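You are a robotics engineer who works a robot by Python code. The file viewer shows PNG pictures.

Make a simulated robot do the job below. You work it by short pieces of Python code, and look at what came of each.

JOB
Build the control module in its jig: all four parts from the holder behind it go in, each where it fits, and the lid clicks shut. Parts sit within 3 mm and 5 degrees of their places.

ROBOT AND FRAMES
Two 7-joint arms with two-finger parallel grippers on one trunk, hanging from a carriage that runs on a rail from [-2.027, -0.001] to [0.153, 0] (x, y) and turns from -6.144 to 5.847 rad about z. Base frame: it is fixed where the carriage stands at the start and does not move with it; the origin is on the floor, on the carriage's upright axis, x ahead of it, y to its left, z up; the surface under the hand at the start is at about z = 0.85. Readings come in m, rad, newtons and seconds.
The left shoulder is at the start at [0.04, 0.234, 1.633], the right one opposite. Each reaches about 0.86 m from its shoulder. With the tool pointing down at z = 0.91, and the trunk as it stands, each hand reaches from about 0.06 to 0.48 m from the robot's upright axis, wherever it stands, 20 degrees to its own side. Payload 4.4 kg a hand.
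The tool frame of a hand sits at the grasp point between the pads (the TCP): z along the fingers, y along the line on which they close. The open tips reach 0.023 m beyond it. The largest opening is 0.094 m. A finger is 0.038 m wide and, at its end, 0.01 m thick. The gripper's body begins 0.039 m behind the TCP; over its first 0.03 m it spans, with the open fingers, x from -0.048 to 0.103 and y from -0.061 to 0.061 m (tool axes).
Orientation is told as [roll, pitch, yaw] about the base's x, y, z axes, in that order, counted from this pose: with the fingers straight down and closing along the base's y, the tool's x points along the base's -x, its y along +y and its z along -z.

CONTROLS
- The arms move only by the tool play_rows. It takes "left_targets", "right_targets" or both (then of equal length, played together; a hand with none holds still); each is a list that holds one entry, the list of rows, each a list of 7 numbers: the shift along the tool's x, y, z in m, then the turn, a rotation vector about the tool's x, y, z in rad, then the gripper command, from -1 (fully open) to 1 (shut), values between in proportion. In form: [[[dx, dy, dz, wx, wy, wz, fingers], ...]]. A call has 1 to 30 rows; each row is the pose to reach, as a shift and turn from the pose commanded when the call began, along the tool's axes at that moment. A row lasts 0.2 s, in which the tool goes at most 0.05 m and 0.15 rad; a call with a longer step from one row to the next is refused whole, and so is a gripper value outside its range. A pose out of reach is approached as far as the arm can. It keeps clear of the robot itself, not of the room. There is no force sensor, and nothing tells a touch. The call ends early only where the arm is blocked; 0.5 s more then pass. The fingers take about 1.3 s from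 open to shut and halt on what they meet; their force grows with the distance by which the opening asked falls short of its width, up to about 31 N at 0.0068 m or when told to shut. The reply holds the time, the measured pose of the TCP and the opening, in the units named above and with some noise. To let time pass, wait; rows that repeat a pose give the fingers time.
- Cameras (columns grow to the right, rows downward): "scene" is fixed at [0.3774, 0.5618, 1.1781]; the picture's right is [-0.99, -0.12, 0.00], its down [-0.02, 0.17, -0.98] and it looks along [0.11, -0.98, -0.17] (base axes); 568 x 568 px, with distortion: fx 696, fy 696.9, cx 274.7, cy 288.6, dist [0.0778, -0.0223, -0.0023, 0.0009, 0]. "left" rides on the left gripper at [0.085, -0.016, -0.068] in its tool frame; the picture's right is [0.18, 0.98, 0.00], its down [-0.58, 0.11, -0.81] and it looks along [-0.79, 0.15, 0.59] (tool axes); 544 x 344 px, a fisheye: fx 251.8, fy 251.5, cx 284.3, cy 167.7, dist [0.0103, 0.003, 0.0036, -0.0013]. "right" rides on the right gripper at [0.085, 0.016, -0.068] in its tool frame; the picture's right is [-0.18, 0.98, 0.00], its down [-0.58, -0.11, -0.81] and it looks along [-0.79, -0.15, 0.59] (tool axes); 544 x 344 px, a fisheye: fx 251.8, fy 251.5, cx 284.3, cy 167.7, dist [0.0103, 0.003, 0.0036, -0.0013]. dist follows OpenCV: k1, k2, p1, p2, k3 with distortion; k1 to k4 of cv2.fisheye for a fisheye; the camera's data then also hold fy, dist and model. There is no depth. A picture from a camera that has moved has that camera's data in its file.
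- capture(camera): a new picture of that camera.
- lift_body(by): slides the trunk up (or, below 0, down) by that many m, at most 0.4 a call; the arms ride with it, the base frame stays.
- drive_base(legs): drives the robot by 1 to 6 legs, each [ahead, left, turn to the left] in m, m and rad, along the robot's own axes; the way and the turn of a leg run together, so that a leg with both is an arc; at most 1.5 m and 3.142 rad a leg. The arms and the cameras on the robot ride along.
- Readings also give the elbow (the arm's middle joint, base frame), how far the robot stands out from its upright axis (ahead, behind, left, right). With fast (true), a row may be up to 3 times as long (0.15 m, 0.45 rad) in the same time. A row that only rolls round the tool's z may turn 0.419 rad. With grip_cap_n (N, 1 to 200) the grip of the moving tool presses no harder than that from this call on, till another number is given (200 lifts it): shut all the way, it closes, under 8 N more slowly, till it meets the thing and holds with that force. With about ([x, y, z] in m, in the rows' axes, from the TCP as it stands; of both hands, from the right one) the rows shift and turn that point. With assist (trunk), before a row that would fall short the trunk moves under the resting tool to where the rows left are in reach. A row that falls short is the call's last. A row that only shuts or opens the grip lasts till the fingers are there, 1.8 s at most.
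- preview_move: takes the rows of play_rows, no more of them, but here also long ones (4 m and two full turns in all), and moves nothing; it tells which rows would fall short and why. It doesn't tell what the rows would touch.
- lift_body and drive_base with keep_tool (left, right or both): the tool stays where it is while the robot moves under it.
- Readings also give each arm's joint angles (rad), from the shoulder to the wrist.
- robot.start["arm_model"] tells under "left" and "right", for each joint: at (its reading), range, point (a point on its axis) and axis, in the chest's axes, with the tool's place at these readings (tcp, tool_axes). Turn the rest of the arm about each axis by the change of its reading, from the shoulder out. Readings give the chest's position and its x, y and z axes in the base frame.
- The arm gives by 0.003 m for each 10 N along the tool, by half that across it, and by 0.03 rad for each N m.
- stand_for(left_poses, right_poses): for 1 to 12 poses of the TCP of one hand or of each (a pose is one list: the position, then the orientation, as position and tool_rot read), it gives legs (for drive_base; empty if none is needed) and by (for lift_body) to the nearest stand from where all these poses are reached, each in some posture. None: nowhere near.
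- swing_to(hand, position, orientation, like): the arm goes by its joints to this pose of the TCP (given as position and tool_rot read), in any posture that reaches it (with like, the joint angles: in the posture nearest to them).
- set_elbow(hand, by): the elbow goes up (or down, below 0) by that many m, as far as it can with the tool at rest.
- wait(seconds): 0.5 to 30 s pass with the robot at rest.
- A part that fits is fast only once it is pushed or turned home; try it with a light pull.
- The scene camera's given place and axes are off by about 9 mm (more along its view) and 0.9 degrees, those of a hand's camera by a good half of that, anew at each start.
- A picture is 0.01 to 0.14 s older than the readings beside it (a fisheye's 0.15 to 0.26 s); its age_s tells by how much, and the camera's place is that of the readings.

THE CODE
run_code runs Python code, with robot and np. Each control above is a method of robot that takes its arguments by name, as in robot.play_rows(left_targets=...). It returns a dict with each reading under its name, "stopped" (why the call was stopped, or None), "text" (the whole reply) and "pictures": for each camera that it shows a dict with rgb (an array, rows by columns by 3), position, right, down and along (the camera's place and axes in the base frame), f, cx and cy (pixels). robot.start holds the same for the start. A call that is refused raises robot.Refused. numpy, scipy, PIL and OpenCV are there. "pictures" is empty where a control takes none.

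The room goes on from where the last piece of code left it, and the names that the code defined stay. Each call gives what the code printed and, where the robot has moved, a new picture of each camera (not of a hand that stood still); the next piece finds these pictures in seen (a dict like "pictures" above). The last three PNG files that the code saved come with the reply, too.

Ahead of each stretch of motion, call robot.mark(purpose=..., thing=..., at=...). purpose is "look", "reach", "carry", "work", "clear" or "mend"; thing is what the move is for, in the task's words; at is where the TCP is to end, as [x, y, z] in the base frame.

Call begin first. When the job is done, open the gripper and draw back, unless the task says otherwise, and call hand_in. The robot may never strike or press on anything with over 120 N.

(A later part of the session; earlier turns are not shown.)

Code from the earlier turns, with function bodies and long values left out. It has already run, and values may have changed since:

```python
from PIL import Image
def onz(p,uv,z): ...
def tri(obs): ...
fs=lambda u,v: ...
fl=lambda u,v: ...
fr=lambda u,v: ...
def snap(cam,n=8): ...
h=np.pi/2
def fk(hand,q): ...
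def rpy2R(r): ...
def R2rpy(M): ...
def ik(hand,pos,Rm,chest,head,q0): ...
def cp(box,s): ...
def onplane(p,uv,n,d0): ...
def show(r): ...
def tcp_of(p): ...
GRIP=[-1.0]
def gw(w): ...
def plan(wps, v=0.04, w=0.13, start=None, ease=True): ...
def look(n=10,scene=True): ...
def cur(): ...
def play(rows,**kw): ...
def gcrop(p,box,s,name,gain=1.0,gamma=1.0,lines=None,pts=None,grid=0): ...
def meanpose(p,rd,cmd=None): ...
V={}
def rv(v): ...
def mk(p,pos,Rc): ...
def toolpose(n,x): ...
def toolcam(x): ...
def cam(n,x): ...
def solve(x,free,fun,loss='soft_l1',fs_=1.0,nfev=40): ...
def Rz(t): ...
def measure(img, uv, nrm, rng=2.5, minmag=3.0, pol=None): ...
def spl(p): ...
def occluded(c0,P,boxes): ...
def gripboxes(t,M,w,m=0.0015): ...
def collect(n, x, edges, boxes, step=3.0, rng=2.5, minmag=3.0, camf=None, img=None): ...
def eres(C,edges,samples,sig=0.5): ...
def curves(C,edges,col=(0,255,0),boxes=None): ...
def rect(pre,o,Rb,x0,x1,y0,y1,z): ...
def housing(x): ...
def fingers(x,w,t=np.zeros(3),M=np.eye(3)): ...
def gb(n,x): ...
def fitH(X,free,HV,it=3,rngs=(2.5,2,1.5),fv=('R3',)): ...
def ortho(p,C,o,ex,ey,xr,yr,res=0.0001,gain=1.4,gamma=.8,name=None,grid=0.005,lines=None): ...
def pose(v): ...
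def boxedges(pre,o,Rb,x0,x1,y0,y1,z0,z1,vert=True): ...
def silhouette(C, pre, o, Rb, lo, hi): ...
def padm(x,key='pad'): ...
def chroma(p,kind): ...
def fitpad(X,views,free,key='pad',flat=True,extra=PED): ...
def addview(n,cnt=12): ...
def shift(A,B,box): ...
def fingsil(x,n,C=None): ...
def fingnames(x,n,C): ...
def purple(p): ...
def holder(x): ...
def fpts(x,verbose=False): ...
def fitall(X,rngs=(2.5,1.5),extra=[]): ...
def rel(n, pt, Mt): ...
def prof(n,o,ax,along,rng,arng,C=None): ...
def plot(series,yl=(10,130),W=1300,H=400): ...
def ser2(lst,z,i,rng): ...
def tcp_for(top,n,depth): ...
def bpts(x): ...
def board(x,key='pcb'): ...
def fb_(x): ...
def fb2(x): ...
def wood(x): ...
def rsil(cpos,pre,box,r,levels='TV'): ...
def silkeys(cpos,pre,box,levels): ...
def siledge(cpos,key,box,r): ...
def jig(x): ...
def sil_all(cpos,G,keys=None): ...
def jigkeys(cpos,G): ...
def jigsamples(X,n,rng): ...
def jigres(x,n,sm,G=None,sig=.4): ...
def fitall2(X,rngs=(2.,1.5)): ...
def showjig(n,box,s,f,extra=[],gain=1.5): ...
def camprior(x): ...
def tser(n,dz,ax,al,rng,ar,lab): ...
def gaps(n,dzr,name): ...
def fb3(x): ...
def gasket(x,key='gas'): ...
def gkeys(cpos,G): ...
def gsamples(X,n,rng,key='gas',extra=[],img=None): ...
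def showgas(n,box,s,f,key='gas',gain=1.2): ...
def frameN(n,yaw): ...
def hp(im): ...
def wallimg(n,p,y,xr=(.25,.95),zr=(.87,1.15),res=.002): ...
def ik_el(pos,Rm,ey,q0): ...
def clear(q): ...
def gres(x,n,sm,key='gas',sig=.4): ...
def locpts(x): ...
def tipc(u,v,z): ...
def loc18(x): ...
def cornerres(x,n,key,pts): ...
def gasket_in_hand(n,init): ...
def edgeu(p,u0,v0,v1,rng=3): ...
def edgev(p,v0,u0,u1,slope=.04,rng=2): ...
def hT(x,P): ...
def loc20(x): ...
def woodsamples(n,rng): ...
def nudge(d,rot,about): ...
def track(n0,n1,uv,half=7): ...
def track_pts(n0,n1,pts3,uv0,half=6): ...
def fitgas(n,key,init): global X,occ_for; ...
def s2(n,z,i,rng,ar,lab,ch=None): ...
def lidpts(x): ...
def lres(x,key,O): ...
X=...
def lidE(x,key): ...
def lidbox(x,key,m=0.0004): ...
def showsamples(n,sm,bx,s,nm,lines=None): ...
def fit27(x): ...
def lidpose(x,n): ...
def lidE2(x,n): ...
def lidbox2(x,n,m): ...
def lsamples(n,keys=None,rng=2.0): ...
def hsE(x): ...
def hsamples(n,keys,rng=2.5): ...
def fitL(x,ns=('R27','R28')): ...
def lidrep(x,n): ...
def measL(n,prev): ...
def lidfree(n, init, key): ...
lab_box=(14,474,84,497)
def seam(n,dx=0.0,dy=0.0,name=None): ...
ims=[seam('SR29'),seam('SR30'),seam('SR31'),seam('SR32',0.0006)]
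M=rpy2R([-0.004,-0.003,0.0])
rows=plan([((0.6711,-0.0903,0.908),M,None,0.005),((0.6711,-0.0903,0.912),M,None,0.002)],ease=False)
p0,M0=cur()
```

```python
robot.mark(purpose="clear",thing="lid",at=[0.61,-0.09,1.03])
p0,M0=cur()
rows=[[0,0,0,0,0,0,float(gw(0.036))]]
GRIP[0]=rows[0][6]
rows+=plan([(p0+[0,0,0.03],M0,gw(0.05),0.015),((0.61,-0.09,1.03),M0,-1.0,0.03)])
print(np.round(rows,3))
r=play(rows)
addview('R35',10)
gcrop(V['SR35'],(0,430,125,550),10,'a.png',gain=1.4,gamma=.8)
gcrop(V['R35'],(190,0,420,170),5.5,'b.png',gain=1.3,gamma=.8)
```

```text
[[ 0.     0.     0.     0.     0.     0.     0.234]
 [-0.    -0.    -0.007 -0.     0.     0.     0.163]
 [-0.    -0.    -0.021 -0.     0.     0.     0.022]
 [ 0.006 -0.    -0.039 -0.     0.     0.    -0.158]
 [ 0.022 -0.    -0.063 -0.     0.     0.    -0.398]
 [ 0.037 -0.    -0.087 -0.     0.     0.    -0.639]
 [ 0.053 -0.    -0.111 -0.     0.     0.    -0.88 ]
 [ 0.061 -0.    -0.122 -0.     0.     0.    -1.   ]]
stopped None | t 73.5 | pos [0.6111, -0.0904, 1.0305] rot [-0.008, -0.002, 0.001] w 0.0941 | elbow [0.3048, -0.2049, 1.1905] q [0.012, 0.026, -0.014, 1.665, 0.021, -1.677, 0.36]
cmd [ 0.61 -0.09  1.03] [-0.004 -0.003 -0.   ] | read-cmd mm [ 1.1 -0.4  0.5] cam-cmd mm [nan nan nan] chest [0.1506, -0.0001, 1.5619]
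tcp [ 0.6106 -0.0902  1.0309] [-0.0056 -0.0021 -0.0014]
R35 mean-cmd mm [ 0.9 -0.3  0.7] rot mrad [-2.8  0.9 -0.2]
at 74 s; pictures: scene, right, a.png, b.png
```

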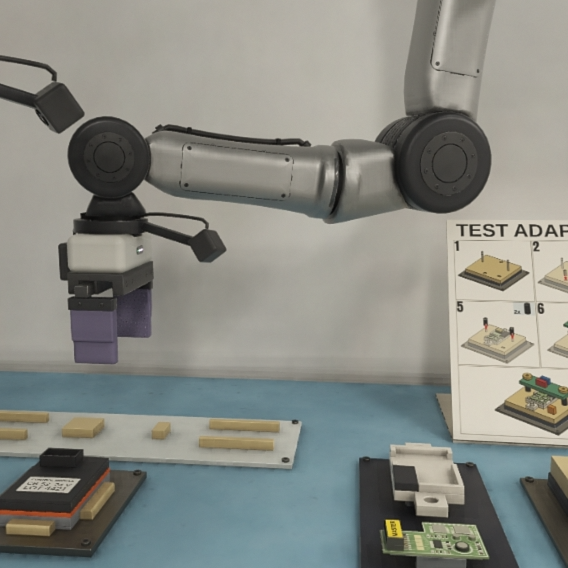

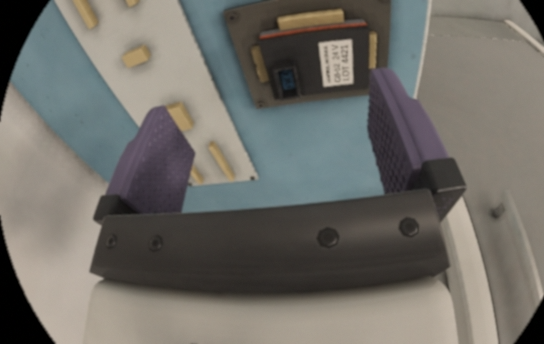

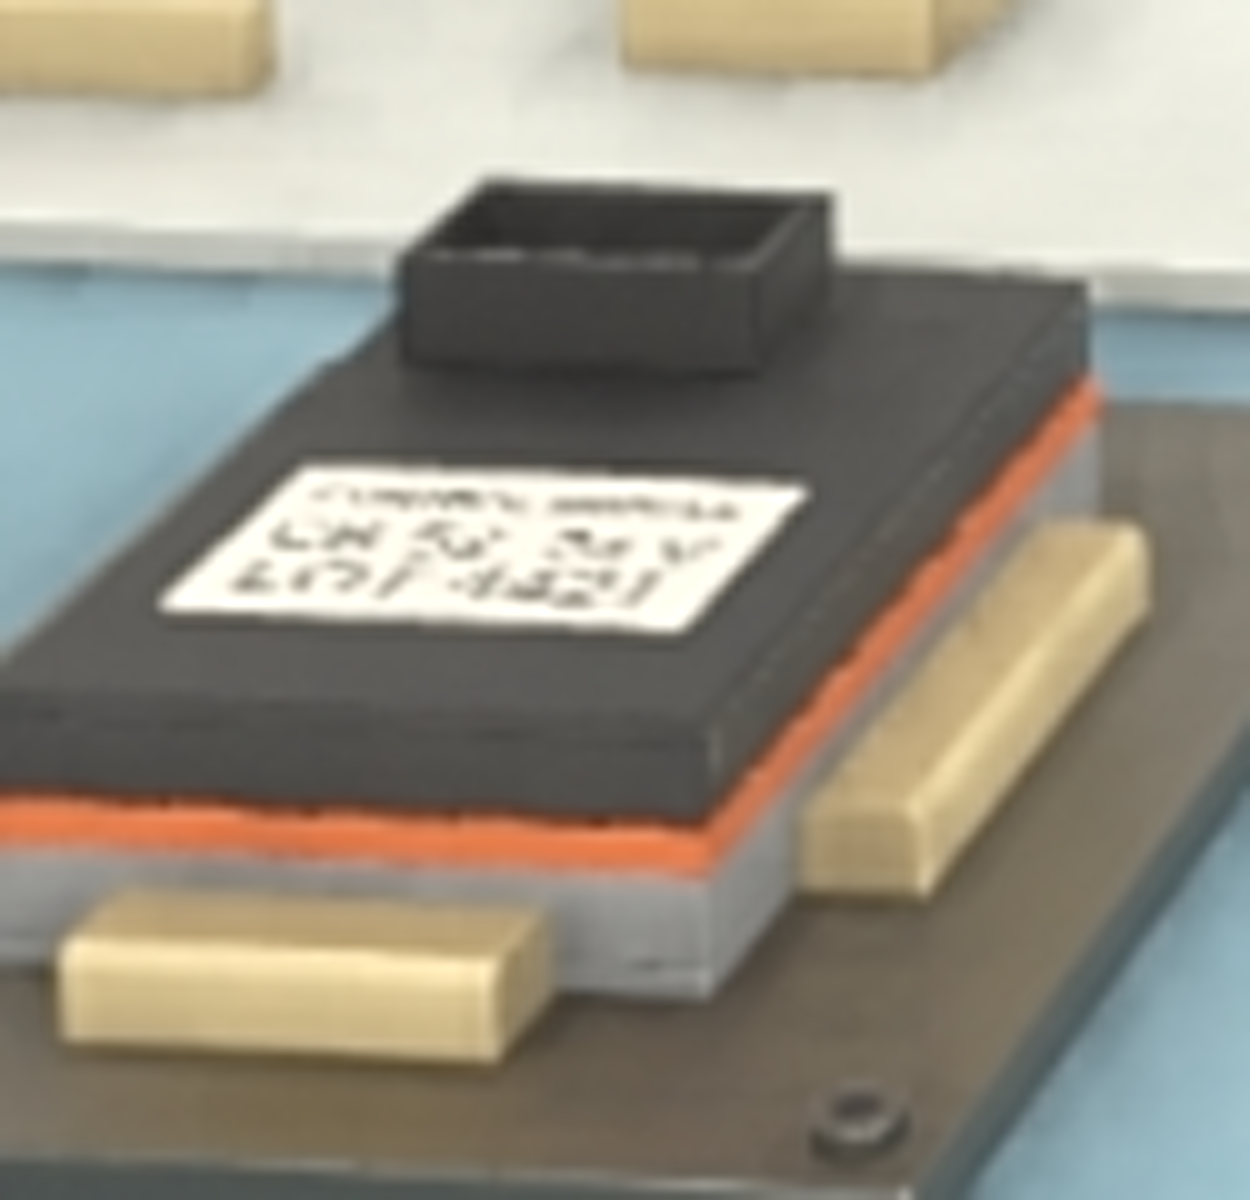

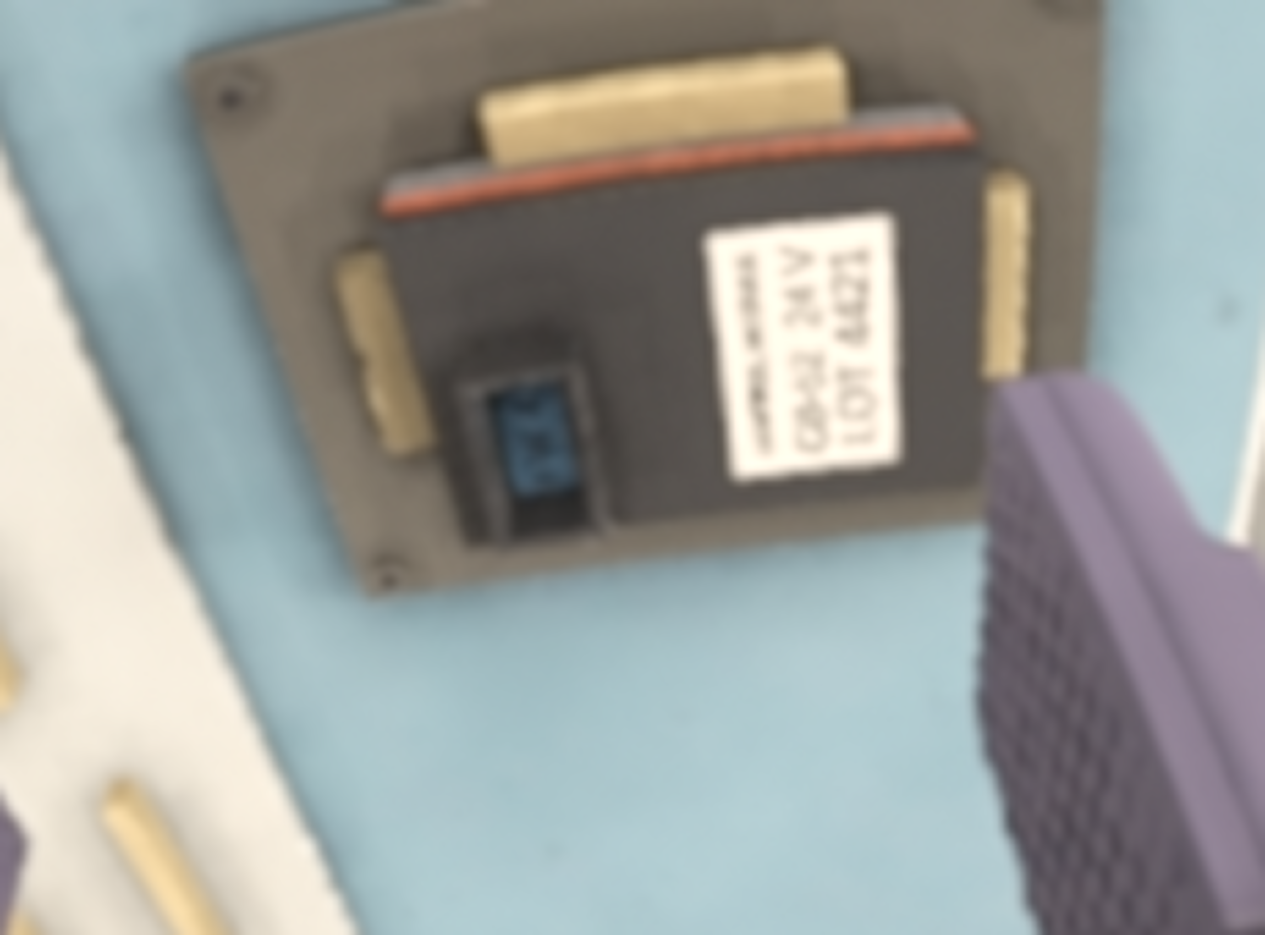

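```python
lidfree('R35',[0.6628,-0.0598,0.885,0,0,h],'LR35')
seam('SR35')
for nm,bx in[('card',(450,222,566,440)),('other fixture',(362,440,520,566)),('right box',(522,455,567,560)),('holder end',(255,440,305,472))]:
    print(nm,shift(V['S'],V['SR35'],bx))
c=robot.capture(camera='left'); print({k:c[k] for k in c if 'grip' in k or k.endswith('position')})
Image.fromarray(np.hstack([V['S']['rgb'],V['SR35']['rgb']])).save('a.png')
Image.fromarray(c['pictures']['left']['rgb']).resize((1088,688),Image.BICUBIC).save('b.png')
```

```text
R35 lid [ -0.43   1.22 885.68   4.17  -8.24   7.99] [0.3  0.63 0.31 2.44 3.2  3.25] d [ 0.4  0.5 -0.6  6.3  1.1 -0.6]
SR35 -x face: y, chroma bottom, chroma top, luma top
[[-44.  -30.  -15.    0.   15.   30.   44. ]
 [869.8 870.  870.2 870.2 870.1 870.1 870.1]
 [874.9 875.  875.3 875.1 874.8 874.8 874.7]
 [874.8 874.7 875.2 875.  874.4 874.5 874.5]]
SR35 +y face
[[-28.  -14.    0.   14.   25. ]
 [870.2 870.1 870.1 870.2 870.1]
 [874.5 874.5 874.4 874.5 874.5]
 [874.2 874.4 874.  874.2 874.3]]
card (0.9995, array([-0.,  0.], dtype=float32))
other fixture (0.9982, array([-0.03, -0.02], dtype=float32))
right box (0.9997, array([-0.  , -0.02], dtype=float32))
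holder end (0.9779, array([ 0.09, -0.03], dtype=float32))
{}
at 74 s; pictures: a.png, b.png
```

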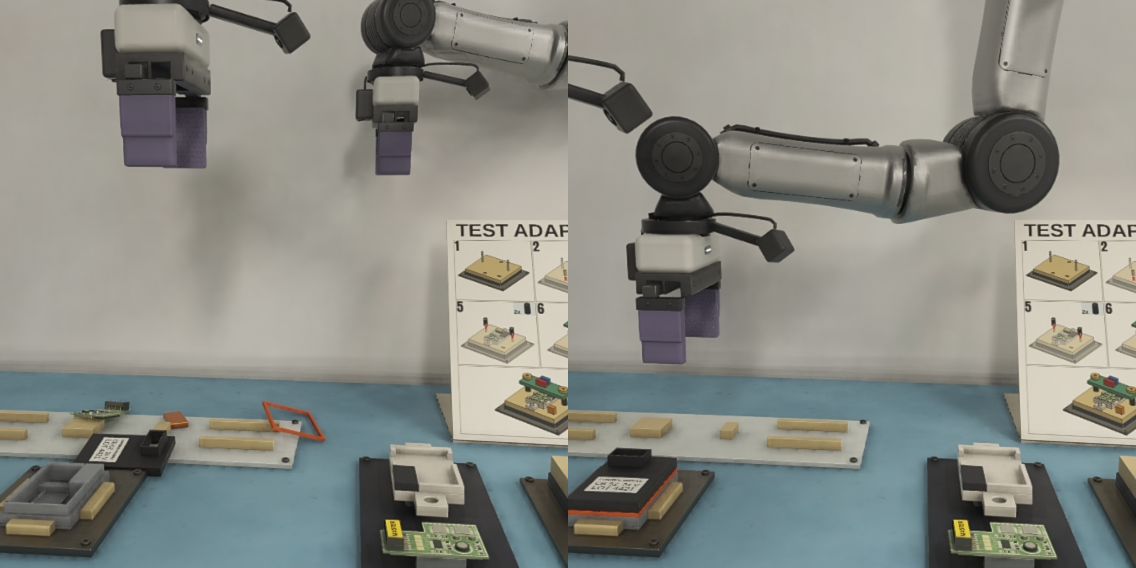

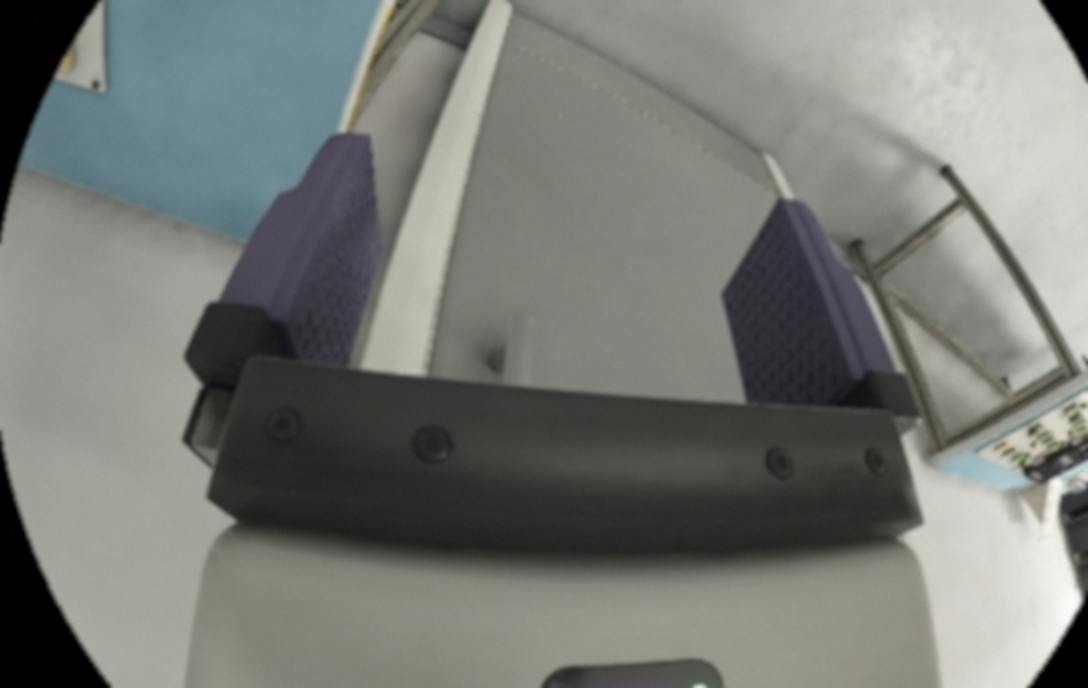

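Request:
hand_in()

```text
Handed in.
```

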